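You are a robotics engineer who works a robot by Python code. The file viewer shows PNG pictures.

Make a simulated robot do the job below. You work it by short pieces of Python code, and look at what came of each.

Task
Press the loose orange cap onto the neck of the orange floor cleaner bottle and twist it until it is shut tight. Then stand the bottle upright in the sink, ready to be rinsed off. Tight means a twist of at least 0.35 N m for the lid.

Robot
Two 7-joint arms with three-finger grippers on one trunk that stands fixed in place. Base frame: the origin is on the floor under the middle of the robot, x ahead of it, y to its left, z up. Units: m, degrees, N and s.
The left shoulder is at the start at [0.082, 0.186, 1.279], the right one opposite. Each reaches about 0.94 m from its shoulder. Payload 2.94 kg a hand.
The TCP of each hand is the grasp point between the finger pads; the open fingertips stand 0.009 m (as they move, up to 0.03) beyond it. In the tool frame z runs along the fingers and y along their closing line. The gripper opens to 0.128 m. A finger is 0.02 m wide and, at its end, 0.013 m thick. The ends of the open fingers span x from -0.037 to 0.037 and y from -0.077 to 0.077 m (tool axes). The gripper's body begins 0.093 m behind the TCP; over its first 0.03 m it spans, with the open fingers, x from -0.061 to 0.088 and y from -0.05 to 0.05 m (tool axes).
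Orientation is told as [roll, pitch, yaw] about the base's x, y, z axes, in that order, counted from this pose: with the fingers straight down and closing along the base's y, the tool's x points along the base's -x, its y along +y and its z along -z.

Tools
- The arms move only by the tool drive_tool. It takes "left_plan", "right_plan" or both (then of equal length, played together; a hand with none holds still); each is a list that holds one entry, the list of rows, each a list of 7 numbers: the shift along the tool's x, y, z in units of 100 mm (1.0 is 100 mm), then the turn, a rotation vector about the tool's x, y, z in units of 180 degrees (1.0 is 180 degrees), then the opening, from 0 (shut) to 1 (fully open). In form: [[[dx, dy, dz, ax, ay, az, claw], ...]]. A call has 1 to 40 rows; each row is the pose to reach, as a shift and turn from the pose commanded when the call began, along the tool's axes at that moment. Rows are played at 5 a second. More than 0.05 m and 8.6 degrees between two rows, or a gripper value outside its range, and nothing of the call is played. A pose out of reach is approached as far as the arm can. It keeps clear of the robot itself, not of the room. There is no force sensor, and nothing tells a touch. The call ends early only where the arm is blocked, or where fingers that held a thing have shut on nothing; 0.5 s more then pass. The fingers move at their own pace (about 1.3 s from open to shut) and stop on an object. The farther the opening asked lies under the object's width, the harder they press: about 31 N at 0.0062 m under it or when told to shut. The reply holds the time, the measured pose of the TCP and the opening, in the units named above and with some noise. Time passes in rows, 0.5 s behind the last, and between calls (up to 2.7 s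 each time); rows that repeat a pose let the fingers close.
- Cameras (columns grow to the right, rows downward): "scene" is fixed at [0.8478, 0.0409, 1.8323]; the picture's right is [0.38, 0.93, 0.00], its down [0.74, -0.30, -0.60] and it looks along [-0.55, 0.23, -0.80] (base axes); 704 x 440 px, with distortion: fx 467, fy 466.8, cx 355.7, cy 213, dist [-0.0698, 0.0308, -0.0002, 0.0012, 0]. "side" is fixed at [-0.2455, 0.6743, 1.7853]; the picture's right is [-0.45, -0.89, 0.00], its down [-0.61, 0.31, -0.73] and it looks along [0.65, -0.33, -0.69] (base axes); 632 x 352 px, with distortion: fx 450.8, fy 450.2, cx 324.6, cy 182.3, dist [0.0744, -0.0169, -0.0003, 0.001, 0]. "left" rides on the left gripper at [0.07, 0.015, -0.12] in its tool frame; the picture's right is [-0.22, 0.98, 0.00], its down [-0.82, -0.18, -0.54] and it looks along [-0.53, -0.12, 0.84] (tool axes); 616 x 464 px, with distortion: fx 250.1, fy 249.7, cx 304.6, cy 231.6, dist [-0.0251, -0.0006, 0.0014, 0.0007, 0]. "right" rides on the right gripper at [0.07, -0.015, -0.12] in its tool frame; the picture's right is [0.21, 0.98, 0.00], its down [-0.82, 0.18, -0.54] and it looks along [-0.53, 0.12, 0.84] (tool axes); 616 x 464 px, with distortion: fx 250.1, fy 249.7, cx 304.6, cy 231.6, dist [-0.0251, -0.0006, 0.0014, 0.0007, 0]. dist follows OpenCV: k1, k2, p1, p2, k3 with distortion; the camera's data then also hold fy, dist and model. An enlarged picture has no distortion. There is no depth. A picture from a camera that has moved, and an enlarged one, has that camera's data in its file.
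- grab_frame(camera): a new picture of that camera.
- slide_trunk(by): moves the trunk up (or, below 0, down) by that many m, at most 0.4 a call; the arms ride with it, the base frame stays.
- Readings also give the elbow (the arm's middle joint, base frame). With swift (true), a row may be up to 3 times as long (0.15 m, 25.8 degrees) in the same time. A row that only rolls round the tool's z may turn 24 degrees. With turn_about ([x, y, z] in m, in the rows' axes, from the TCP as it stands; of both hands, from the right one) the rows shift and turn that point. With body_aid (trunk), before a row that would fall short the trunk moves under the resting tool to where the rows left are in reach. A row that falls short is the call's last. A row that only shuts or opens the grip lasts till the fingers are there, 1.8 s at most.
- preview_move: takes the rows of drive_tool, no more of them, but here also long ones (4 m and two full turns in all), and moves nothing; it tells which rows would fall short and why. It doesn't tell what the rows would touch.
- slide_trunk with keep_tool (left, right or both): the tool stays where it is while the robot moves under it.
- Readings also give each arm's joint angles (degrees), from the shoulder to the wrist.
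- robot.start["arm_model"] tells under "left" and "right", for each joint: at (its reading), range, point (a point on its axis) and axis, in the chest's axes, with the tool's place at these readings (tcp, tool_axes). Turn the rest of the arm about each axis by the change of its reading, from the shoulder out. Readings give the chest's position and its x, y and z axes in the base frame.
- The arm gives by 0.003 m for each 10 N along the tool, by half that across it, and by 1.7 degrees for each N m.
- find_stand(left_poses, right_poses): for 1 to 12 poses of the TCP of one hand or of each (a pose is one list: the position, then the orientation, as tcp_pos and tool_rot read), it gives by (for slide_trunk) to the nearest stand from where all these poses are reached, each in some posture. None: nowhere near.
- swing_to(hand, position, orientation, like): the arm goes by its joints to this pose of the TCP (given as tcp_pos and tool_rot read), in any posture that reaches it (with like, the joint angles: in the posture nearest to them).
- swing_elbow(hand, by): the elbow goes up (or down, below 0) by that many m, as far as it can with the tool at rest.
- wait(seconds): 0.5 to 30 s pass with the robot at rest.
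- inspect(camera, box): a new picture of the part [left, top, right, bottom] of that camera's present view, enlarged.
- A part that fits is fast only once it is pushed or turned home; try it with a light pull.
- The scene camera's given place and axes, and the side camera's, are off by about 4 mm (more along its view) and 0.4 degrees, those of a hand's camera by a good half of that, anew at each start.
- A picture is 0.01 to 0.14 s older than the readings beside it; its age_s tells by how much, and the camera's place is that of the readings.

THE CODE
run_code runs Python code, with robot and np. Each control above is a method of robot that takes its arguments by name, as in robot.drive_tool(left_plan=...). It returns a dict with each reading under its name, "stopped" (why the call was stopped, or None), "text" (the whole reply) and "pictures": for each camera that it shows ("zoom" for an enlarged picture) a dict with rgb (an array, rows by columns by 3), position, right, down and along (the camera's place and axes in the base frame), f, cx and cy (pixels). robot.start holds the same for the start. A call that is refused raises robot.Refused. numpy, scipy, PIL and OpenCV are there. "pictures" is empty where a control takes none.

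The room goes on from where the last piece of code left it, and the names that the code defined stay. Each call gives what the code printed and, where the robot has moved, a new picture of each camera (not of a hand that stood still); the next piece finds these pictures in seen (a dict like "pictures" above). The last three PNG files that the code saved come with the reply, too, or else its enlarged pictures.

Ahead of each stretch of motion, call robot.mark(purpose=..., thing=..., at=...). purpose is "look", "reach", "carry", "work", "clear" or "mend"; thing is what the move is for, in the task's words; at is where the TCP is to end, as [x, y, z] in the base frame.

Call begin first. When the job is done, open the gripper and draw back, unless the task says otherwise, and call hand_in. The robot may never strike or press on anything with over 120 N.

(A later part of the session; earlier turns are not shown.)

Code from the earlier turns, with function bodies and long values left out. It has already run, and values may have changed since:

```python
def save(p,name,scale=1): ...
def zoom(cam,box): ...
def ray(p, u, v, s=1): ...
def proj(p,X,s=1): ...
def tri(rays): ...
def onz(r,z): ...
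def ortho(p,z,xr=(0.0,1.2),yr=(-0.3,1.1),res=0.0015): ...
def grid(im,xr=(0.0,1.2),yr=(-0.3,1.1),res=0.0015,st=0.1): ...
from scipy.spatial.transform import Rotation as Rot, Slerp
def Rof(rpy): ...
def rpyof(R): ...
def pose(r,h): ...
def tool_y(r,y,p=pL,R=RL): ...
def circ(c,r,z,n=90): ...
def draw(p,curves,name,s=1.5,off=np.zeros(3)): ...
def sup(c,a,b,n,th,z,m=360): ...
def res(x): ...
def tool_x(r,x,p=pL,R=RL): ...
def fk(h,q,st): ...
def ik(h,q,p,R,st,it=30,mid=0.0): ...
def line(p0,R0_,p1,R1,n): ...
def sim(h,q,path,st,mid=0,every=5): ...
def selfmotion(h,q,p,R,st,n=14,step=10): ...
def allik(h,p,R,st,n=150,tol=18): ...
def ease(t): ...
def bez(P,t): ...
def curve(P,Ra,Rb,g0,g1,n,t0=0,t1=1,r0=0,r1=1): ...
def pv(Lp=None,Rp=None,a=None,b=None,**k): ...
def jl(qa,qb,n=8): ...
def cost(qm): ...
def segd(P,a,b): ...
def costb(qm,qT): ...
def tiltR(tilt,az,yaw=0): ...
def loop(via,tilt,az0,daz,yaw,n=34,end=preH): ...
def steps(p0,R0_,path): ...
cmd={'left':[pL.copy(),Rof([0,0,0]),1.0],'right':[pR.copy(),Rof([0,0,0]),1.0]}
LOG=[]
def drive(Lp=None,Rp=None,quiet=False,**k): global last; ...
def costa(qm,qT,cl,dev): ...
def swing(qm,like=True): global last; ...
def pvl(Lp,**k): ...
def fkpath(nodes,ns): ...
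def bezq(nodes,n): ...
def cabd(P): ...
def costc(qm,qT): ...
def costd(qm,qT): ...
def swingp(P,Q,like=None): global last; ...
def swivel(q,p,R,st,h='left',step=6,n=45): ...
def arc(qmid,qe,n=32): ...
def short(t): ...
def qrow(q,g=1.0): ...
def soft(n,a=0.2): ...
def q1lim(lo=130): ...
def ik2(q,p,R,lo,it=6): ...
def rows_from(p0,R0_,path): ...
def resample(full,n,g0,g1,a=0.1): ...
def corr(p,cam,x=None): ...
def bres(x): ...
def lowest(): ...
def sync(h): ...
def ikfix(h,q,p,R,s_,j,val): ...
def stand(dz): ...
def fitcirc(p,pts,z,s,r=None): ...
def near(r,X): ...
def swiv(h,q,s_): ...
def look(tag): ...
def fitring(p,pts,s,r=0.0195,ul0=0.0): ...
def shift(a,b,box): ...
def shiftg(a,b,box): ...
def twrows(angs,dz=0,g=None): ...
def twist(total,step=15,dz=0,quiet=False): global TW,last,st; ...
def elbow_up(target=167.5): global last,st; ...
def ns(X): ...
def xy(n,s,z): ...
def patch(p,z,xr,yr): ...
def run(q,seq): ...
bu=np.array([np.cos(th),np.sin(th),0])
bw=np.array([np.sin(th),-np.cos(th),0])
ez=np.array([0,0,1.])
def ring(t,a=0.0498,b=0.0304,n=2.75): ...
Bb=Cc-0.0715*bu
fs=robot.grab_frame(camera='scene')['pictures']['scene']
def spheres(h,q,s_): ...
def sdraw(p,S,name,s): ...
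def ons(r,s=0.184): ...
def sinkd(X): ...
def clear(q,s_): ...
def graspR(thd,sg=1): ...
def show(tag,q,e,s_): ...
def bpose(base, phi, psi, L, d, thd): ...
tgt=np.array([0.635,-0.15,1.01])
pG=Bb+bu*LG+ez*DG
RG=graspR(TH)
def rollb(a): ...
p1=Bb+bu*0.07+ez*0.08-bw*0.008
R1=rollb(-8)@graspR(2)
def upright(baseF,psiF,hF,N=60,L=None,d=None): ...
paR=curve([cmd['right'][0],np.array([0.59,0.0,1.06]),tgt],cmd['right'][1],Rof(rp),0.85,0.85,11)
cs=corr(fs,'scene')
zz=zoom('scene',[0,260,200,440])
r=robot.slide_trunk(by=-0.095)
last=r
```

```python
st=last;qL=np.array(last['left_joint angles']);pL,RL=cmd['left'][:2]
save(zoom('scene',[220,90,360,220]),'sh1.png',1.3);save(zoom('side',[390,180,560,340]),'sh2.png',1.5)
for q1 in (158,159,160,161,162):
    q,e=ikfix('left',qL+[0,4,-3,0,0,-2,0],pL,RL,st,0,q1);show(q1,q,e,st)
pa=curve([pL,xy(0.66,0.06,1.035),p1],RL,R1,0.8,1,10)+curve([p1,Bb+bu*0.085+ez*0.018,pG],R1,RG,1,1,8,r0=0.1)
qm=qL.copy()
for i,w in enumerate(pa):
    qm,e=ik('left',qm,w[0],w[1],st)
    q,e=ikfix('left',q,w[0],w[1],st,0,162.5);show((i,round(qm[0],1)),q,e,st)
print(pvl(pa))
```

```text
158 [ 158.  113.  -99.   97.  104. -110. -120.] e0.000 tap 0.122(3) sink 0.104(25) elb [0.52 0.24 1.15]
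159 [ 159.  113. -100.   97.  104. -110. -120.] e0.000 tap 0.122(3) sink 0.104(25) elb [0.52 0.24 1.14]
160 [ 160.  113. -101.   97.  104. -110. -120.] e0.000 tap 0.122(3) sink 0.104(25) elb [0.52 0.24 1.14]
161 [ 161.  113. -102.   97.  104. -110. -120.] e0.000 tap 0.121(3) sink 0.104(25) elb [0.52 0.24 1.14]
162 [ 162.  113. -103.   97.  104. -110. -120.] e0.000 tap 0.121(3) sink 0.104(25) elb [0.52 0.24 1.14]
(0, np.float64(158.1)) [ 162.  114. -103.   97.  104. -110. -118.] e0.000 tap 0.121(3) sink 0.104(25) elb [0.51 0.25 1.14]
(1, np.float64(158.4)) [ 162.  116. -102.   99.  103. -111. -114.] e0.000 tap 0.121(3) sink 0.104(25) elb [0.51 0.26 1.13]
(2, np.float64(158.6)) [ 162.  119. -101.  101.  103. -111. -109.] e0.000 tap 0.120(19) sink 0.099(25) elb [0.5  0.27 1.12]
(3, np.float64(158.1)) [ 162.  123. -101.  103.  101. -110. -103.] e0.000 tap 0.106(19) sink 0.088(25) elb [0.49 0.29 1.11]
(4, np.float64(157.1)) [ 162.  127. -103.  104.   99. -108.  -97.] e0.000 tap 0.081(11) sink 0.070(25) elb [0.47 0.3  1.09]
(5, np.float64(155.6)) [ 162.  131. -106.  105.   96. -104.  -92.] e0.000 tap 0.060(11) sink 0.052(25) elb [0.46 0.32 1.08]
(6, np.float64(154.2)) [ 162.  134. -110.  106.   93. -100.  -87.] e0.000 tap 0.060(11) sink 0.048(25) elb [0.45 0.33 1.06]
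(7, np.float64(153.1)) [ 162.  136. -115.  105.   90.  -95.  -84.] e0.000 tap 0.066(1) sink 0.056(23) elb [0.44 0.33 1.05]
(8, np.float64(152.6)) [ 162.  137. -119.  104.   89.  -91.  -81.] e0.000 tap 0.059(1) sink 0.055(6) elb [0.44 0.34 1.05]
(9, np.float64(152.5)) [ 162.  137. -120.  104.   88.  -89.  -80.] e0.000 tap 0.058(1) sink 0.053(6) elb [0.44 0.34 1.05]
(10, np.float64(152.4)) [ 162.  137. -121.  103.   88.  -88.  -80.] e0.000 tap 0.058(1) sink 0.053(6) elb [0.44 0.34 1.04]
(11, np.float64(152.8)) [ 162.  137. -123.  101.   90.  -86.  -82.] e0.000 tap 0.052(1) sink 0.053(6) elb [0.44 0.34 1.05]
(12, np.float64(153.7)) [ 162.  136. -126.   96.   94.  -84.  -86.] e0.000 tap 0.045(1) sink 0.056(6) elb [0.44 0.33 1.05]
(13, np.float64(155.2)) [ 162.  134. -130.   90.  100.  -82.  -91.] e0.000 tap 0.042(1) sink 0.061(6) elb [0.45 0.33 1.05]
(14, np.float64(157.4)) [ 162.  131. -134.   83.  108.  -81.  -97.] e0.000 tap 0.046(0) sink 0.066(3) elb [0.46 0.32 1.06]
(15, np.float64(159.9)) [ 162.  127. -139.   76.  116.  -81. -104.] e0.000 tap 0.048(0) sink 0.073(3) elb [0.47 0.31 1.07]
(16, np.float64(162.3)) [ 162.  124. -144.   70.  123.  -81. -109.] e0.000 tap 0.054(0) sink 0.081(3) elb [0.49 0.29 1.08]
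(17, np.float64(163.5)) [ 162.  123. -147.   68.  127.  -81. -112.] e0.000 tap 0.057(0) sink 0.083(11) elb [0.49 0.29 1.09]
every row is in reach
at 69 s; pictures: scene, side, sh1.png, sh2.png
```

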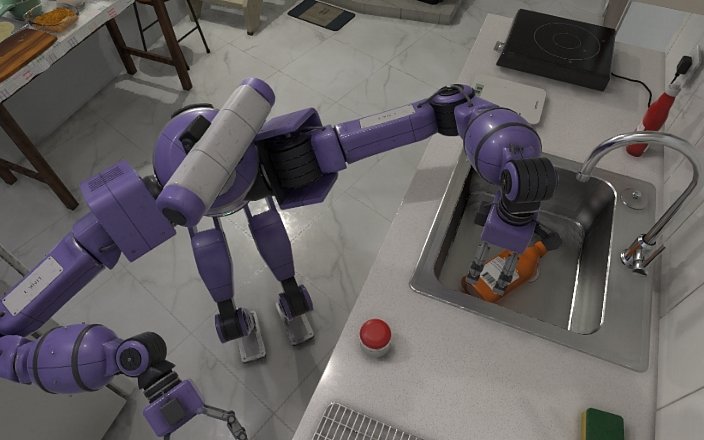

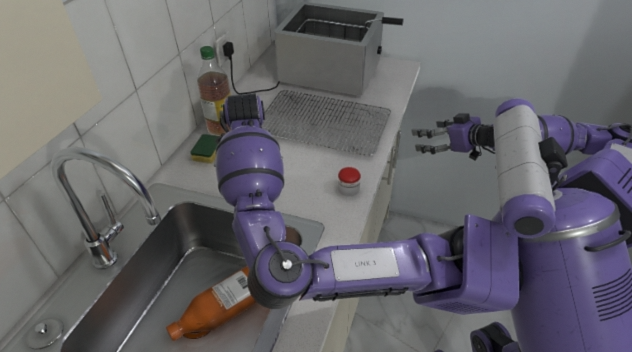

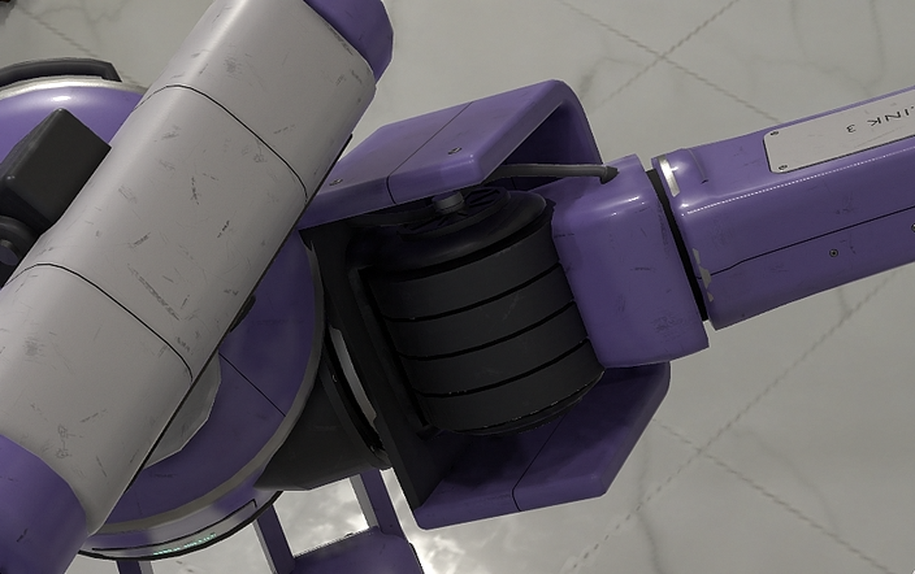

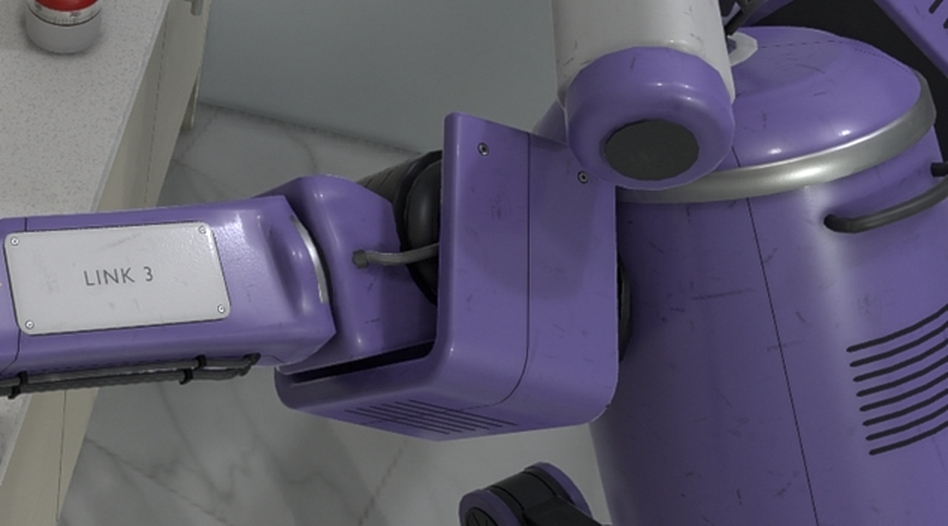

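```python
for q1 in (158,163,166,168):
    q,e=ikfix('left',qL,pL,RL,st,0,q1);print(q1,np.round(q,1),fk('left',q,st)[2][3])
def stand2(dd):
    a=np.radians(36.93-dd*42);return {'chest position':[0.0825-0.15*dd,0,1.0507+dd*0.94],'chest axes':[[np.cos(a),0,-np.sin(a)],[0,1,0],[np.sin(a),0,np.cos(a)]]}
for dd in (0,-0.012,-0.024):
  s_=stand2(dd)
  for thd,L,d in ((22,0.118,0.008),(25,0.115,0.009)):
    print('--',dd,thd,L)
    q0,e=ikfix('left',[165,125,-140,70,120,-84,-110],Bb+bu*L+ez*d,graspR(thd),s_,0,162.5);show('grasp',q0,e,s_)
    p,R,Q=bpose(xy(0.705,0.14,0.775),36,10,L,d,thd);q,e=ikfix('left',[163,140,-112,96,75,-102,-82],p,R,s_,0,162.5);show('mid',q,e,s_)
    for psi,n_,s2 in [(0,0.835,0.29),(5,0.835,0.305),(10,0.835,0.31)]:
        p,R,Q=bpose(xy(n_,s2,0.7395),90,psi,L,d,thd);q,e=ikfix('left',[165,135,-140,98,21,-91,-73],p,R,s_,0,162.5)
        show((psi,n_,s2,round(min(sinkd(c)-r for c,r in spheres('left',q,s_)[:8]),3)),q,e,s_)
```

```text
158 [ 158.   112.9  -98.9   96.8  104.3 -109.6 -119.8] [0.1917 0.5373 1.1452]
163 [ 163.   112.9 -103.7   96.8  103.8 -109.9 -119.7] [0.1922 0.5375 1.1441]
166 [ 166.   112.9 -106.5   96.7  103.6 -110.  -119.7] [0.1925 0.5375 1.1435]
168 [ 168.   113.  -108.4   96.7  103.4 -110.1 -119.7] [0.1927 0.5376 1.143 ]
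-- 0 22 0.118
grasp [ 162.  124. -144.   70.  122.  -81. -109.] e0.000 tap 0.053(0) sink 0.082(3) elb [0.49 0.29 1.08]
mid [ 162.  139. -119.   96.   72. -100.  -80.] e0.000 tap 0.029(1) sink 0.048(6) elb [0.43 0.34 1.04]
(0, 0.835, 0.29, np.float64(0.019)) [ 162.  129. -147.   99.   23.  -94.  -67.] e0.000 tap 0.102(11) sink 0.019(3) elb [0.47 0.31 1.06]
(5, 0.835, 0.305, np.float64(0.029)) [ 162.  126. -148.   95.   27.  -95.  -64.] e0.000 tap 0.103(11) sink 0.029(3) elb [0.48 0.3  1.07]
(10, 0.835, 0.31, np.float64(0.045)) [ 162.  121. -152.   91.   33.  -96.  -60.] e0.000 tap 0.103(11) sink 0.032(24) elb [0.49 0.28 1.09]
-- 0 25 0.115
grasp [ 162.  122. -147.   68.  127.  -81. -112.] e0.000 tap 0.057(0) sink 0.083(11) elb [0.49 0.29 1.09]
mid [ 162.  139. -119.   95.   75. -100.  -82.] e0.000 tap 0.026(1) sink 0.048(6) elb [0.43 0.34 1.04]
(0, 0.835, 0.29, np.float64(0.022)) [ 162.  130. -145.   99.   25.  -93.  -69.] e0.000 tap 0.100(11) sink 0.022(3) elb [0.47 0.31 1.06]
(5, 0.835, 0.305, np.float64(0.031)) [ 162.  127. -146.   95.   29.  -94.  -66.] e0.000 tap 0.102(11) sink 0.031(3) elb [0.48 0.3  1.07]
(10, 0.835, 0.31, np.float64(0.046)) [ 162.  122. -150.   91.   35.  -95.  -62.] e0.000 tap 0.102(2) sink 0.032(24) elb [0.49 0.29 1.09]
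-- -0.012 22 0.118
grasp [ 162.  125. -141.   71.  120.  -83. -107.] e0.000 tap 0.053(0) sink 0.075(4) elb [0.48 0.3  1.07]
mid [ 162.  139. -117.   97.   72. -102.  -81.] e0.000 tap 0.029(1) sink 0.039(6) elb [0.43 0.34 1.03]
(0, 0.835, 0.29, np.float64(0.011)) [ 162.  130. -144.  100.   22.  -95.  -69.] e0.000 tap 0.102(11) sink 0.011(3) elb [0.46 0.31 1.05]
(5, 0.835, 0.305, np.float64(0.021)) [ 162.  128. -145.   96.   26.  -96.  -67.] e0.000 tap 0.103(11) sink 0.021(3) elb [0.47 0.31 1.06]
(10, 0.835, 0.31, np.float64(0.037)) [ 162.  123. -148.   92.   31.  -97.  -62.] e0.000 tap 0.103(11) sink 0.032(24) elb [0.49 0.29 1.07]
-- -0.012 25 0.115
grasp [ 162.  124. -143.   69.  124.  -84. -110.] e0.000 tap 0.057(0) sink 0.077(4) elb [0.49 0.29 1.07]
mid [ 162.  139. -117.   95.   75. -101.  -82.] e0.000 tap 0.026(1) sink 0.038(6) elb [0.43 0.34 1.03]
(0, 0.835, 0.29, np.float64(0.015)) [ 162.  131. -142.  100.   24.  -94.  -71.] e0.000 tap 0.100(11) sink 0.015(3) elb [0.46 0.32 1.05]
(5, 0.835, 0.305, np.float64(0.024)) [ 162.  128. -143.   96.   28.  -95.  -68.] e0.000 tap 0.102(11) sink 0.024(3) elb [0.47 0.31 1.05]
(10, 0.835, 0.31, np.float64(0.039)) [ 162.  124. -146.   92.   33.  -97.  -64.] e0.000 tap 0.103(11) sink 0.032(24) elb [0.49 0.29 1.07]
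-- -0.024 22 0.118
grasp [ 162.  126. -137.   71.  118.  -86. -106.] e0.000 tap 0.053(0) sink 0.063(6) elb [0.48 0.3  1.05]
mid [ 162.  139. -115.   97.   73. -103.  -81.] e0.000 tap 0.029(1) sink 0.029(6) elb [0.43 0.34 1.02]
(0, 0.835, 0.29, np.float64(0.005)) [ 162.  131. -141.  101.   21.  -96.  -72.] e0.000 tap 0.102(11) sink 0.005(3) elb [0.46 0.32 1.03]
(5, 0.835, 0.305, np.float64(0.014)) [ 162.  129. -142.   97.   25.  -97.  -69.] e0.000 tap 0.103(11) sink 0.014(3) elb [0.47 0.31 1.04]
(10, 0.835, 0.31, np.float64(0.029)) [ 162.  125. -144.   93.   30.  -99.  -65.] e0.000 tap 0.103(11) sink 0.029(3) elb [0.49 0.29 1.06]
-- -0.024 25 0.115
grasp [ 162.  125. -139.   69.  122.  -86. -109.] e0.000 tap 0.057(0) sink 0.066(6) elb [0.49 0.29 1.06]
mid [ 162.  139. -115.   95.   75. -103.  -82.] e0.000 tap 0.026(1) sink 0.029(6) elb [0.43 0.34 1.02]
(0, 0.835, 0.29, np.float64(0.008)) [ 162.  132. -139.  100.   24.  -95.  -73.] e0.000 tap 0.100(11) sink 0.008(3) elb [0.46 0.32 1.03]
(5, 0.835, 0.305, np.float64(0.018)) [ 162.  130. -140.   96.   27.  -96.  -71.] e0.000 tap 0.102(11) sink 0.018(3) elb [0.47 0.31 1.04]
(10, 0.835, 0.31, np.float64(0.032)) [ 162.  126. -143.   92.   32.  -98.  -67.] e0.000 tap 0.103(11) sink 0.032(24) elb [0.48 0.3  1.05]
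at 69 s; pictures: none, as the robot has not moved
```

```python
RO=-6
def gR(thd): return rollb(RO)@graspR(thd)
def bpose(base,phi,psi,L,d,thd):
    Q=Rot.from_rotvec(ez*np.radians(psi)).as_matrix()@Rot.from_rotvec(bw*np.radians(phi)).as_matrix()
    return base+Q@(bu*L+rollb(RO)@ez*d),Q@gR(thd),Q
for dd in (0,-0.012,-0.024):
  s_=stand2(dd)
  for thd,L,d in ((30,0.122,0.006),):
    print('--',dd,thd,L)
    q0,e=ikfix('left',[165,125,-140,70,120,-84,-110],*bpose(Bb,0,0,L,d,thd)[:2],s_,0,162.5);show('grasp',q0,e,s_)
    p,R,Q=bpose(xy(0.715,0.11,0.775),36,10,L,d,thd);q,e=ikfix('left',[163,140,-112,96,75,-102,-82],p,R,s_,0,162.5);show('mid',q,e,s_)
    for psi,n_,s2 in [(6,0.835,0.29),(11,0.835,0.305),(16,0.835,0.31),(16,0.835,0.33)]:
        p,R,Q=bpose(xy(n_,s2,0.7395),90,psi,L,d,thd);q,e=ikfix('left',[165,135,-140,98,21,-91,-73],p,R,s_,0,162.5)
        show((psi,n_,s2,round(min(sinkd(c)-r for c,r in spheres('left',q,s_)[:8]),3)),q,e,s_)
```

```text
-- 0 30 0.122
grasp [ 162.  125. -148.   65.  133.  -80. -120.] e0.000 tap 0.079(0) sink 0.072(3) elb [0.48 0.3  1.08]
mid [ 162.  139. -118.   94.   79.  -94.  -85.] e0.000 tap 0.024(1) sink 0.048(6) elb [0.43 0.34 1.04]
(6, 0.835, 0.29, np.float64(0.033)) [ 162.  132. -140.   98.   29.  -92.  -74.] e0.000 tap 0.089(11) sink 0.033(3) elb [0.46 0.32 1.06]
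(11, 0.835, 0.305, np.float64(0.041)) [ 162.  129. -141.   94.   32.  -93.  -72.] e0.000 tap 0.093(11) sink 0.032(24) elb [0.47 0.31 1.06]
(16, 0.835, 0.31, np.float64(0.054)) [ 162.  126. -143.   90.   36.  -94.  -68.] e0.000 tap 0.089(1) sink 0.030(24) elb [0.48 0.3  1.08]
(16, 0.835, 0.33, np.float64(0.047)) [ 162.  128. -142.   89.   34.  -93.  -70.] e0.000 tap 0.082(1) sink 0.030(24) elb [0.47 0.31 1.07]
-- -0.012 30 0.122
grasp [ 162.  126. -144.   66.  130.  -82. -118.] e0.000 tap 0.079(0) sink 0.064(4) elb [0.48 0.3  1.06]
mid [ 162.  139. -116.   94.   79.  -96.  -85.] e0.000 tap 0.024(1) sink 0.039(6) elb [0.43 0.34 1.03]
(6, 0.835, 0.29, np.float64(0.027)) [ 162.  133. -137.   99.   28.  -93.  -76.] e0.000 tap 0.089(11) sink 0.027(3) elb [0.46 0.32 1.04]
(11, 0.835, 0.305, np.float64(0.035)) [ 162.  130. -138.   95.   31.  -94.  -74.] e0.000 tap 0.093(11) sink 0.032(24) elb [0.46 0.31 1.05]
(16, 0.835, 0.31, np.float64(0.047)) [ 162.  127. -140.   91.   35.  -96.  -70.] e0.000 tap 0.089(1) sink 0.030(24) elb [0.48 0.3  1.06]
(16, 0.835, 0.33, np.float64(0.041)) [ 162.  129. -139.   90.   33.  -95.  -73.] e0.000 tap 0.082(1) sink 0.030(24) elb [0.47 0.31 1.05]
-- -0.024 30 0.122
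grasp [ 162.  127. -140.   67.  128.  -84. -116.] e0.000 tap 0.079(0) sink 0.055(4) elb [0.48 0.3  1.05]
mid [ 162.  139. -114.   94.   80.  -98.  -85.] e0.000 tap 0.024(1) sink 0.029(6) elb [0.43 0.34 1.02]
(6, 0.835, 0.29, np.float64(0.021)) [ 162.  133. -134.   99.   28.  -94.  -78.] e0.000 tap 0.089(11) sink 0.021(3) elb [0.45 0.32 1.03]
(11, 0.835, 0.305, np.float64(0.029)) [ 162.  131. -135.   96.   30.  -96.  -76.] e0.000 tap 0.093(11) sink 0.029(3) elb [0.46 0.32 1.04]
(16, 0.835, 0.31, np.float64(0.041)) [ 162.  128. -137.   92.   34.  -97.  -72.] e0.000 tap 0.089(1) sink 0.030(24) elb [0.48 0.3  1.05]
(16, 0.835, 0.33, np.float64(0.035)) [ 162.  130. -136.   91.   32.  -96.  -75.] e0.000 tap 0.082(1) sink 0.030(24) elb [0.47 0.31 1.04]
at 69 s; pictures: none, as the robot has not moved
```

```python
def rec(r):
    global last,st
    last=st=r;LOG.append({a:b for a,b in r.items() if a!='pictures'});print(r['text'],r['stopped'])
TH,LG,DG=28,0.122,0.0055
pG,RG,_=bpose(Bb,0,0,LG,DG,TH)
robot.mark(purpose='mend',thing='orange floor cleaner bottle',at=np.round(pG,3).tolist())
try: rec(robot.swing_elbow(hand='left',by=-0.01))
except robot.Refused as e: print('refused',e)
```

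```text
clock: 69.0
left_tcp_pos: [0.5026, 0.4735, 1.029]
left_tool_rot: [0.3, 0.0, -136.8]
left_opening: 0.1024
left_joint angles: [157.8, 112.9, -98.9, 96.8, 104.3, -109.5, -119.9]
left_elbow: [0.1921, 0.5373, 1.1471]
right_tcp_pos: [0.6343, -0.1498, 0.9151]
right_tool_rot: [0.2, -65.2, 17.0]
right_opening: 0.1085
right_joint angles: [65.3, 81.9, -26.9, 138.4, -152.7, 60.2, -114.1]
right_elbow: [0.286, -0.5183, 0.9803]
trunk travel left (down, up): [-0.251, 0.296]
chest position: [0.0828, 0.0002, 1.0508]
chest axes: [[0.7993, 0.0, -0.601], [0.0, 1.0, 0.0], [0.601, 0.0, 0.7993]] None
at 69 s; pictures: scene, side
```

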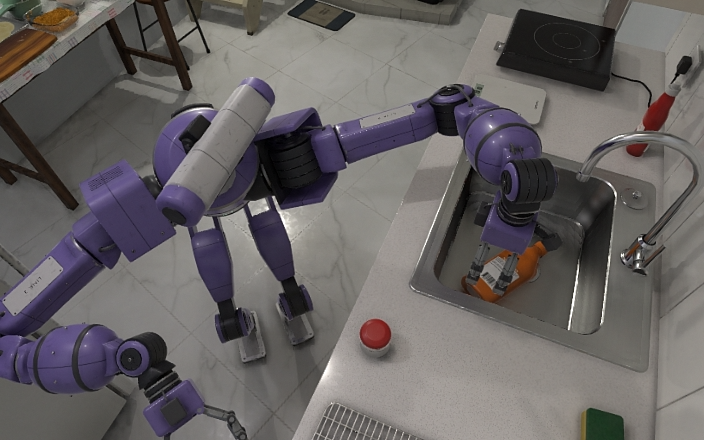

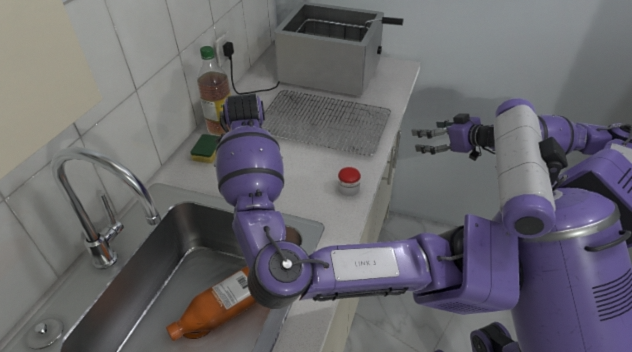

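```python
sync('left');pL,RL=cmd['left'][:2]
R1=gR(2);pm=Bb+bu*0.05+rollb(RO)@ez*0.2
pa=curve([pL,xy(0.68,0.05,1.035),pm],RL,R1,0.8,1,11)
print(steps(pL,RL,pa),ns(pm));sim('left',qL,pa,st,0,3);print(pvl(pa))
r=drive(pa);st=last
```

```text
(np.float64(0.01728105085989021), np.float64(7.857300097669003)) [0.6976 0.0913 0.9692]
2 [0.483 0.489 1.029] [ 158.  117.  -98.   98.  104. -111. -111.] elb [0.172 0.543 1.134] 0.0
5 [0.451 0.522 1.013] [ 158.  124.  -97.  101.  101. -110.  -94.] elb [0.13  0.549 1.109] 0.0
8 [0.432 0.551 0.98 ] [ 157.  130.  -99.  103.   98. -106.  -79.] elb [0.096 0.55  1.09 ] 0.0
10 [0.429 0.558 0.969] [ 156.  132.  -99.  103.   97. -104.  -76.] elb [0.088 0.549 1.085] 0.0
every row is in reach
clock: 69.7
left_tcp_pos: [0.5028, 0.4735, 1.029]
left_tool_rot: [0.3, 0.0, -136.8]
left_opening: 0.1024
left_joint angles: [157.7, 112.9, -98.8, 96.8, 104.3, -109.6, -119.9]
left_elbow: [0.1921, 0.5373, 1.1471]
right_tcp_pos: [0.6344, -0.1498, 0.9148]
right_tool_rot: [0.2, -65.2, 17.0]
right_opening: 0.1085
right_joint angles: [65.3, 81.8, -26.9, 138.4, -152.7, 60.2, -114.1]
right_elbow: [0.286, -0.5183, 0.9803]
left joints allow a turn about the tool's z of: [50.0, 0.0]
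trunk travel left (down, up): [-0.251, 0.296]
chest position: [0.0829, 0.0002, 1.0507]
chest axes: [[0.7992, 0.0, -0.6011], [0.0, 1.0, 0.0], [0.6011, 0.0, 0.7992]]
stopped in row 2 (left hand): the arm was blocked (arm near the robot's body); the commanded pose is now the measured one
STOPPED stopped in row 2 (left hand): the arm was blocked (arm near the robot's body); the commanded pose is now the measured one
left err mm [ 74.  -84.3  59.8] deg [  3.82   5.01 -57.43] open 0.1024
right err mm [-0.9 -0.8 -3.1] deg [ 0.01  0.11 -0.11] open 0.1085
at 70 s; pictures: scene, side
```

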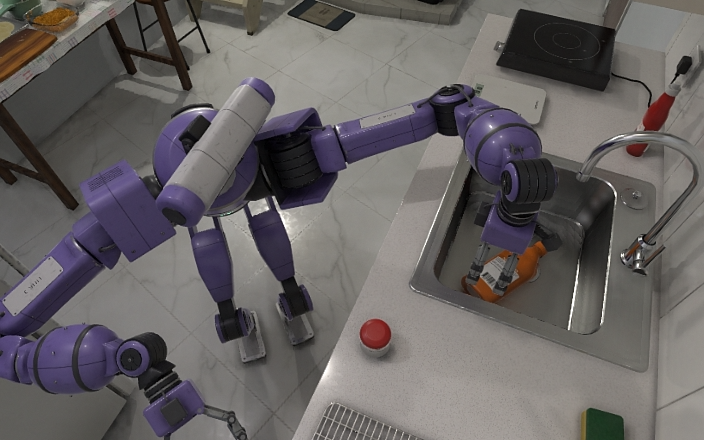

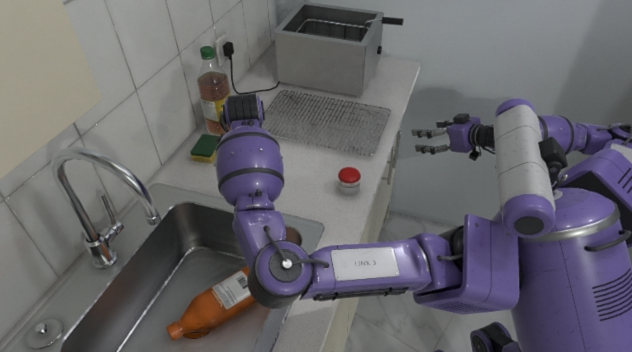

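```python
sync('left');cmd['left'][2]=0.8
print(np.round(ik('left',np.array(last['left_joint angles']),*cmd['left'][:2],stand2(-0.02))[0],1))
try: rec(robot.slide_trunk(by=-0.02,keep_tool='left'))
except robot.Refused as e: print('refused',e)
sync('left');sync('right')
```

```text
[ 159.5  112.   -96.7   95.2  104.5 -112.7 -119.7]
clock: 70.6
left_tcp_pos: [0.5024, 0.4737, 1.0294]
left_tool_rot: [0.4, 0.0, -136.8]
left_opening: 0.105
left_joint angles: [159.2, 112.5, -95.6, 95.7, 104.5, -113.1, -119.6]
left_elbow: [0.1993, 0.5373, 1.1231]
right_tcp_pos: [0.6342, -0.148, 0.8958]
right_tool_rot: [0.2, -65.1, 17.1]
right_opening: 0.1085
right_joint angles: [63.7, 80.8, -23.5, 139.2, -152.1, 61.5, -115.9]
right_elbow: [0.2865, -0.5184, 0.9495]
trunk travel left (down, up): [-0.231, 0.316]
chest position: [0.0879, -0.0008, 1.031]
chest axes: [[0.788, 0.0, -0.6157], [0.0, 1.0, 0.0], [0.6157, 0.0, 0.788]] None
at 71 s; pictures: scene, right, side
```

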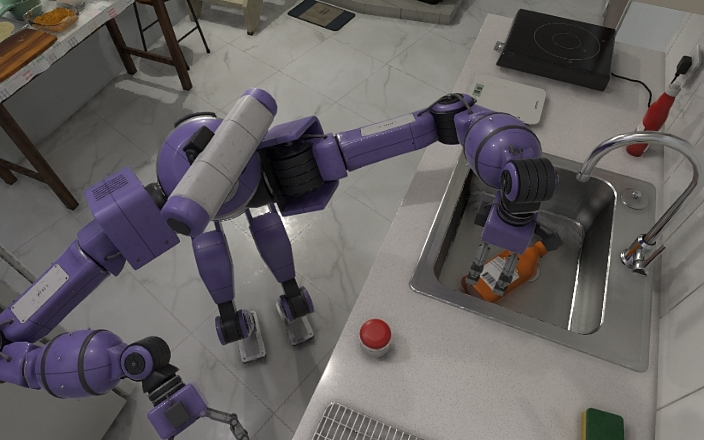

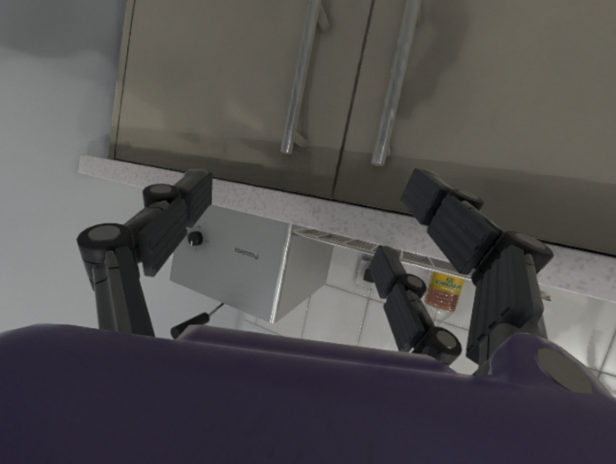

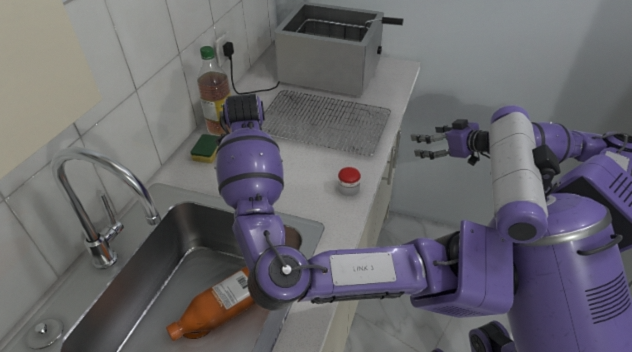

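```python
qL=np.array(last['left_joint angles']);pL,RL=cmd['left'][:2]
P,Q,pts,axs=fk('left',qL,st);W=P-0.238*Q[:,2]
J=np.vstack([np.cross(axs,W-pts).T,axs.T]);Jp=np.linalg.pinv(J)
print('deg/cm of wrist',np.round(np.degrees(Jp[:,:3])*0.01,2).T);print('deg/deg',np.round(Jp[:,3:],2).T)
pa=[]
for k in (1,2,3):
    Rk=Rot.from_rotvec(np.radians(8.3*k)*np.array([-0.35,-0.937,0])).as_matrix()@RL
    pa.append((pL+k*np.array([-0.012,0.006,0.034]),Rk,0.8+0.06*k))
print(steps(pL,RL,pa));q=qL
for w in pa: q,e=ik('left',q,w[0],w[1],st);show(round(q[0],1),q,e,st)
print(pvl(pa))
```

```text
deg/cm of wrist [[-0.4  -1.41 -0.44 -1.7  -0.13  0.75 -0.55]
 [-0.11  0.29 -0.05 -1.34 -0.73 -0.25 -1.76]
 [ 0.63 -0.66  0.71 -1.04  0.12 -1.38 -0.04]]
deg/deg [[-0.05 -0.    0.05  0.   -1.03 -0.3  -0.41]
 [-0.01 -0.    0.01 -0.    0.32 -0.95  0.13]
 [-0.01  0.    0.01  0.   -0.01  0.    1.  ]]
(np.float64(0.036551333764994164), np.float64(8.301946121843965))
163.0 [ 163.  117.  -92.   97.  105. -113. -120.] e0.000 tap 0.126(3) sink 0.111(8) elb [0.51 0.26 1.12]
166.7 [ 167.  120.  -88.   97.  105. -113. -121.] e0.000 tap 0.119(19) sink 0.103(8) elb [0.5  0.27 1.1 ]
170.0 [ 170.  122.  -84.   96.  106. -113. -122.] e0.000 tap 0.112(15) sink 0.097(8) elb [0.49 0.28 1.09]
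every row is in reach
at 71 s; pictures: scene, side
```

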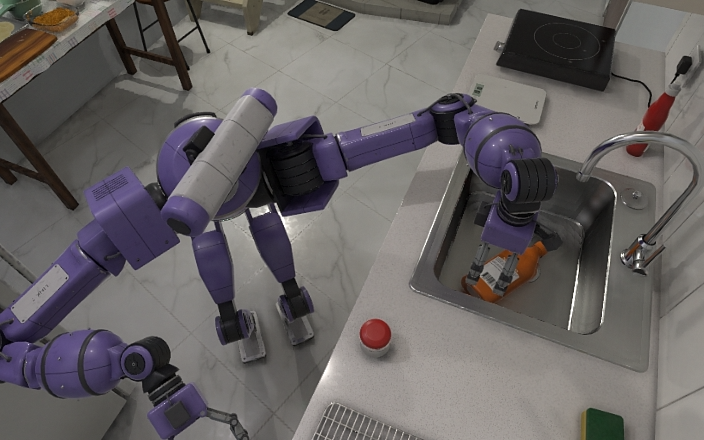

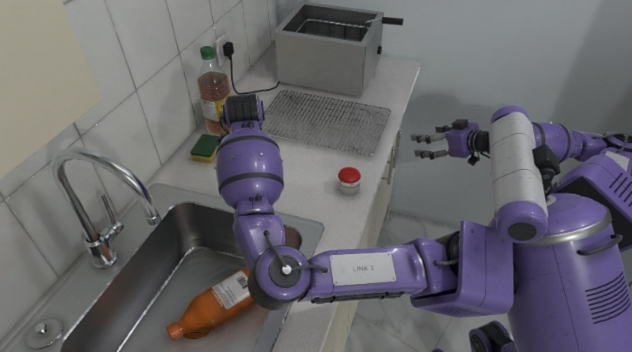

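```python
pa=[]
for k,dp in zip((1,2,3),([-0.012,0.003,0.024],[-0.026,0.012,0.038],[-0.04,0.026,0.04])):
    Rk=Rot.from_rotvec(np.radians(8.3*k)*np.array([-0.35,-0.937,0])).as_matrix()@RL
    pa.append((pL+np.array(dp),Rk,0.82+0.06*k))
q=qL
for w in pa: q,e=ik('left',q,w[0],w[1],st);show(round(q[0],1),q,e,st)
print(pvl(pa))
robot.mark(purpose='mend',thing='orange floor cleaner bottle',at=np.round(pG,3).tolist())
r=drive(pa);st=last
```

```text
162.4 [ 162.  117.  -92.   98.  105. -112. -120.] e0.000 tap 0.126(3) sink 0.110(8) elb [0.51 0.26 1.11]
165.1 [ 165.  123.  -90.  101.  105. -109. -121.] e0.000 tap 0.116(19) sink 0.097(8) elb [0.49 0.28 1.09]
167.2 [ 167.  130.  -89.  103.  105. -105. -125.] e0.000 tap 0.097(15) sink 0.077(6) elb [0.47 0.31 1.06]
every row is in reach
clock: 71.4
left_tcp_pos: [0.4916, 0.4763, 1.0509]
left_tool_rot: [6.6, 2.9, -136.7]
left_opening: 0.1281
left_joint angles: [160.2, 116.4, -91.5, 97.9, 105.2, -111.8, -119.7]
left_elbow: [0.177, 0.5413, 1.1155]
right_tcp_pos: [0.6344, -0.1486, 0.895]
right_tool_rot: [0.2, -65.2, 17.0]
right_opening: 0.1085
right_joint angles: [63.8, 80.7, -23.6, 139.2, -152.2, 61.5, -115.8]
right_elbow: [0.2865, -0.5184, 0.9495]
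left joints allow a turn about the tool's z of: [50.0, -60.0]
trunk travel left (down, up): [-0.231, 0.316]
chest position: [0.0876, -0.0005, 1.0313]
chest axes: [[0.7883, -0.0002, -0.6153], [0.0, 1.0, -0.0003], [0.6153, 0.0002, 0.7883]]
stopped in row 3 (left hand): the arm was blocked (arm near the robot's body); the commanded pose is now the measured one
STOPPED stopped in row 3 (left hand): the arm was blocked (arm near the robot's body); the commanded pose is now the measured one
left err mm [ 29.2 -23.4 -18.5] deg [ 6.2  16.97 -0.09] open 0.1281
right err mm [ 0.2 -0.6 -0.8] deg [ 0.03 -0.1  -0.1 ] open 0.1085
at 71 s; pictures: scene, left, side
```

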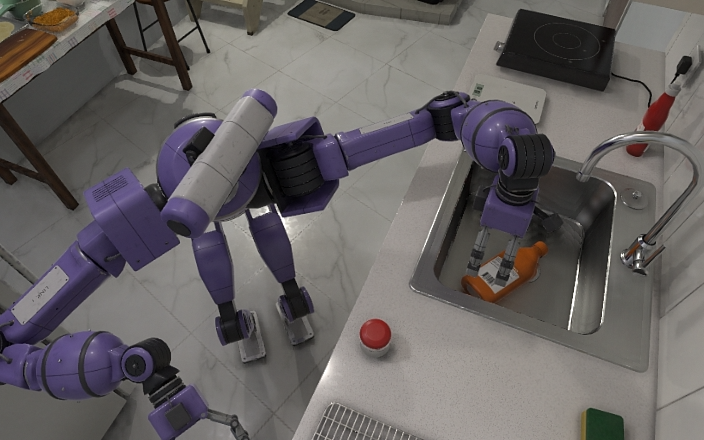

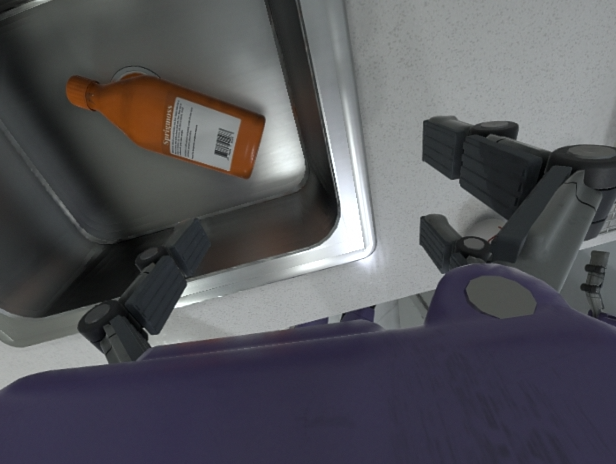

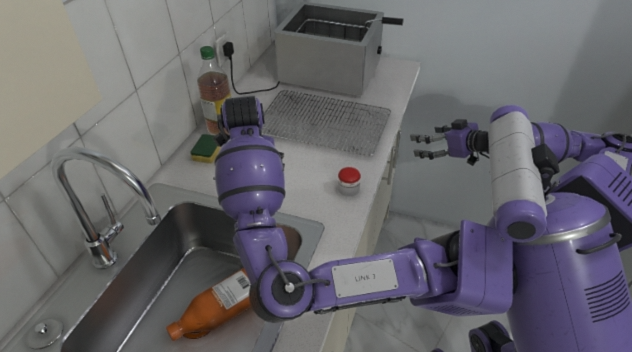

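```python
sync('left');cmd['left'][2]=1.0
qL=np.array(last['left_joint angles']);pL,RL=cmd['left'][:2]
for q1 in (160.2,164,168):
    q,e=ikfix('left',qL,pL,RL,st,0,q1);print(q1,np.round(q,1),fk('left',q,st)[2][3])
try: rec(robot.swing_elbow(hand='left',by=-0.01))
except robot.Refused as e: print('refused',e)
```

```text
160.2 [ 160.2  116.4  -91.3   97.6  105.2 -112.  -120. ] [0.1779 0.5415 1.1164]
164 [ 164.   116.4  -94.7   97.6  104.7 -112.5 -119.8] [0.1791 0.5417 1.1145]
168 [ 168.   116.5  -98.2   97.5  104.1 -112.9 -119.7] [0.1803 0.5419 1.1125]
clock: 72.2
left_tcp_pos: [0.4918, 0.476, 1.0485]
left_tool_rot: [6.7, 3.0, -136.6]
left_opening: 0.1281
left_joint angles: [160.1, 116.7, -91.3, 98.0, 105.2, -111.8, -119.8]
left_elbow: [0.1769, 0.5411, 1.1161]
right_tcp_pos: [0.6351, -0.1501, 0.8952]
right_tool_rot: [0.2, -65.2, 17.0]
right_opening: 0.1085
right_joint angles: [63.7, 80.7, -23.6, 139.1, -152.2, 61.4, -115.8]
right_elbow: [0.2865, -0.5184, 0.9495]
trunk travel left (down, up): [-0.231, 0.316]
chest position: [0.088, -0.0008, 1.0313]
chest axes: [[0.7881, 0.0, -0.6156], [0.0, 1.0, 0.0], [0.6156, 0.0, 0.7881]] None
at 72 s; pictures: scene, side
```

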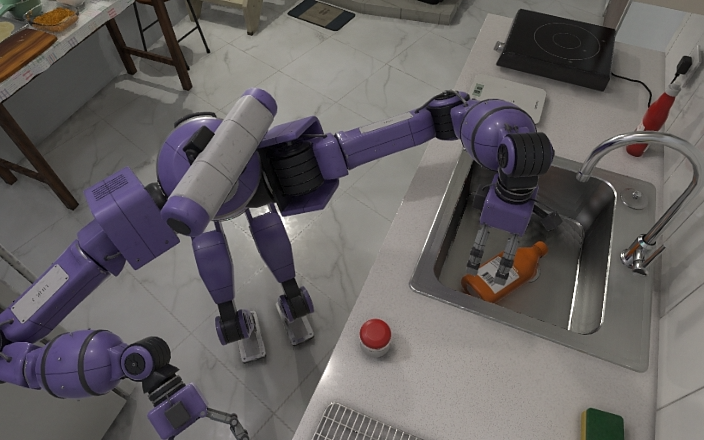

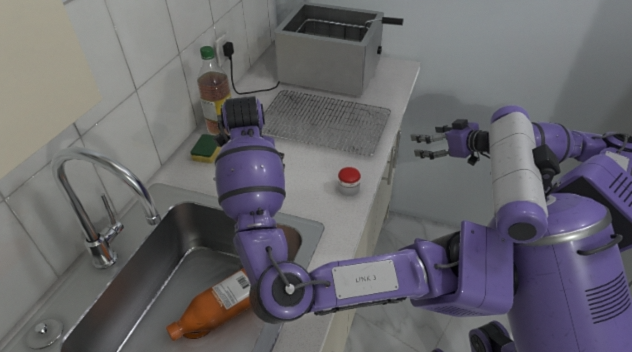

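```python
qL=np.array(last['left_joint angles']);pL,RL=cmd['left'][:2]
pa=[]
for k,dp in zip((1,2),([-0.02,0.003,0.022],[-0.04,0.008,0.043])):
    Rk=Rot.from_rotvec(np.radians(8.45*k)*np.array([-0.33,-0.944,0])).as_matrix()@RL
    pa.append((pL+np.array(dp),Rk,1.0))
q=qL
for w in pa: q,e=ik('left',q,w[0],w[1],st);show(round(q[0],1),q,e,st)
print(pvl(pa))
r=drive(pa);st=last
```

```text
163.5 [ 164.  122.  -88.  101.  106. -111. -120.] e0.000 tap 0.124(15) sink 0.100(8) elb [0.49 0.28 1.1 ]
166.8 [ 167.  127.  -84.  104.  107. -109. -121.] e0.000 tap 0.117(15) sink 0.087(8) elb [0.47 0.3  1.07]
every row is in reach
clock: 73.1
left_tcp_pos: [0.4497, 0.4853, 1.0963]
left_tool_rot: [22.0, 10.6, -134.8]
left_opening: 0.1281
left_joint angles: [162.1, 128.0, -80.9, 104.2, 108.2, -107.9, -121.2]
left_elbow: [0.1133, 0.5502, 1.0799]
right_tcp_pos: [0.6352, -0.1501, 0.8951]
right_tool_rot: [0.2, -65.1, 17.1]
right_opening: 0.1085
right_joint angles: [63.6, 80.7, -23.6, 139.1, -152.3, 61.3, -115.8]
right_elbow: [0.2865, -0.5184, 0.9495]
left joints allow a turn about the tool's z of: [50.0, -10.0]
trunk travel left (down, up): [-0.231, 0.316]
chest position: [0.0876, -0.0001, 1.0336]
chest axes: [[0.7884, 0.0, -0.6152], [0.0, 1.0, 0.0], [0.6152, 0.0, 0.7884]]
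left err mm [-1.9  1.   2.4] deg [-0.06 -0.2   0.08] open 0.1281
right err mm [ 1.  -2.1 -0.7] deg [0. 0. 0.] open 0.1085
at 73 s; pictures: scene, left, side
```

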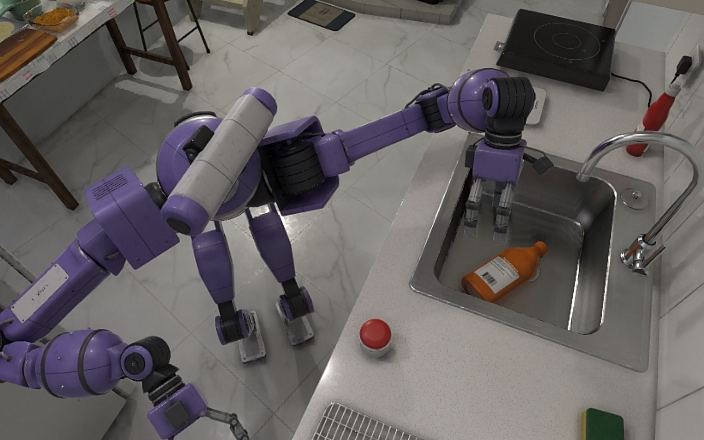

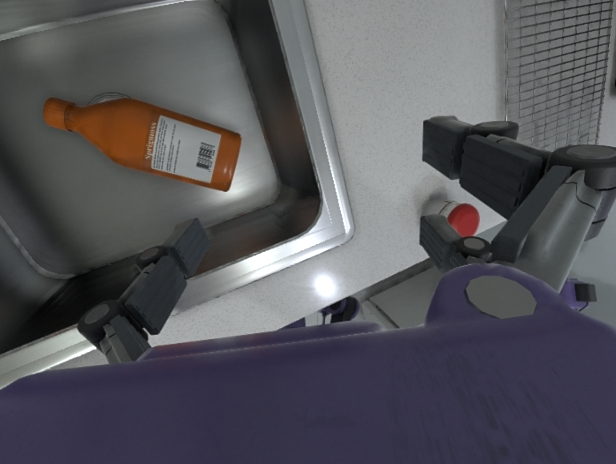

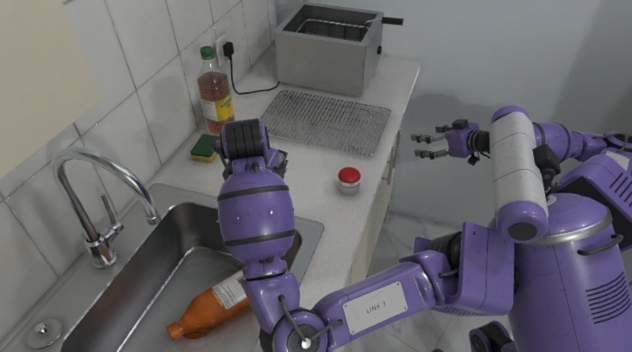

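```python
qL=np.array(last['left_joint angles']);pL,RL=cmd['left'][:2]
def nullv(q,s_):
    P,Q,pts,axs=fk('left',q,s_);J=np.vstack([np.cross(axs,P-pts).T,axs.T*0.3]);n=np.linalg.svd(J)[2][-1];return n*np.sign(n[0])
def follow(q,path,s_,q1=163,pr=1,extra=None):
    q=ikfix('left',q,*fk('left',q,s_)[:2],s_,0,q1)[0];tot=0
    for i,w in enumerate(path):
        qn,e=ikfix('left',q,w[0],w[1],s_,0,q1);n=nullv((q+qn)/2,s_);d=-n[0]*(n@(qn-q));tot+=d;q=qn
        if pr and(i%pr==pr-1 or i==len(path)-1): show('%2d d%.1f S%.1f %s'%(i,d,tot,extra[i] if extra else ''),q,e,s_)
    return q
SG=-1;RO=0
def gR(thd): return rollb(RO)@graspR(thd,SG)
for TH,LG,DG,RO in ((22,0.12,0.008,0),(25,0.122,0.009,0),(27,0.122,0.007,3)):
    print('--',TH,LG,RO)
    q0,e=ikfix('left',[165,125,-140,70,120,-84,70],*bpose(Bb,0,0,LG,DG,TH)[:2],st,0,162);show('grasp',q0,e,st)
    for psi,n_,s2 in [(-115,0.86,0.05),(-125,0.85,0.05),(-125,0.85,0.07),(-135,0.83,0.06),(-146,0.79,0.06)]:
        p,R,Q=bpose(xy(n_,s2,0.7395),90,psi,LG,DG,TH);q,e=ikfix('left',[165,135,-135,75,150,-55,-80],p,R,st,0,164)
        show((psi,n_,s2,round(float(min(sinkd(c)-r for c,r in spheres('left',q,st)[:8])),3)),q,e,st)
```

```text
-- 22 0.12 0
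grasp [ 162.  126. -138.   71.  119.  -85.   73.] e0.000 tap 0.053(0) sink 0.069(6) elb [0.48 0.3  1.06]
(-115, 0.86, 0.05, -0.008) [ 164.  141. -134.   83.  150.  -38.  -76.] e0.000 tap 0.117(0) sink -0.008(3) elb [0.42 0.34 1.  ]
(-125, 0.85, 0.05, 0.012) [ 164.  136. -138.   74.  161.  -51.  -88.] e0.000 tap 0.116(0) sink 0.012(3) elb [0.45 0.33 1.02]
(-125, 0.85, 0.07, 0.009) [ 164.  137. -138.   71.  161.  -54.  -89.] e0.000 tap 0.112(12) sink 0.009(3) elb [0.44 0.33 1.02]
(-135, 0.83, 0.06, 0.027) [ 164.  132. -143.   66.  168.  -65.  -97.] e0.000 tap 0.113(12) sink 0.027(4) elb [0.46 0.32 1.03]
(-146, 0.79, 0.06, 0.031) [ 164.  131. -144.   64.  168.  -76. -102.] e0.000 tap 0.113(12) sink 0.031(4) elb [0.47 0.31 1.04]
-- 25 0.122 0
grasp [ 162.  124. -141.   68.  124.  -85.   69.] e0.000 tap 0.058(0) sink 0.074(6) elb [0.49 0.29 1.06]
(-115, 0.86, 0.05, 0.0) [ 164.  141. -132.   83.  143.  -40.  -69.] e0.000 tap 0.105(0) sink 0.000(3) elb [0.42 0.34 1.  ]
(-125, 0.85, 0.05, 0.018) [ 164.  136. -136.   75.  155.  -51.  -83.] e0.000 tap 0.102(0) sink 0.016(25) elb [0.44 0.33 1.02]
(-125, 0.85, 0.07, 0.016) [ 164.  137. -135.   72.  154.  -55.  -84.] e0.000 tap 0.107(12) sink 0.016(25) elb [0.44 0.33 1.02]
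(-135, 0.83, 0.06, 0.032) [ 164.  133. -140.   67.  162.  -64.  -92.] e0.000 tap 0.108(12) sink 0.032(4) elb [0.46 0.32 1.03]
(-146, 0.79, 0.06, 0.034) [ 164.  132. -141.   65.  162.  -75.  -98.] e0.000 tap 0.109(12) sink 0.034(4) elb [0.46 0.32 1.03]
-- 27 0.122 3
grasp [ 162.  120. -148.   63.  131.  -86.   66.] e0.000 tap 0.061(2) sink 0.076(20) elb [0.5  0.27 1.08]
(-115, 0.86, 0.05, 0.001) [ 164.  142. -131.   86.  134.  -37.  -60.] e0.000 tap 0.099(0) sink 0.001(3) elb [0.42 0.34 1.  ]
(-125, 0.85, 0.05, 0.015) [ 164.  138. -133.   78.  147.  -48.  -75.] e0.000 tap 0.094(0) sink 0.015(3) elb [0.44 0.33 1.02]
(-125, 0.85, 0.07, 0.013) [ 164.  139. -132.   76.  147.  -51.  -76.] e0.000 tap 0.103(0) sink 0.013(3) elb [0.43 0.34 1.01]
(-135, 0.83, 0.06, 0.026) [ 164.  135. -136.   71.  154.  -61.  -86.] e0.000 tap 0.100(0) sink 0.026(3) elb [0.45 0.33 1.02]
(-146, 0.79, 0.06, 0.027) [ 164.  135. -136.   70.  155.  -71.  -91.] e0.000 tap 0.103(0) sink 0.027(4) elb [0.45 0.32 1.02]
at 73 s; pictures: none, as the robot has not moved
```

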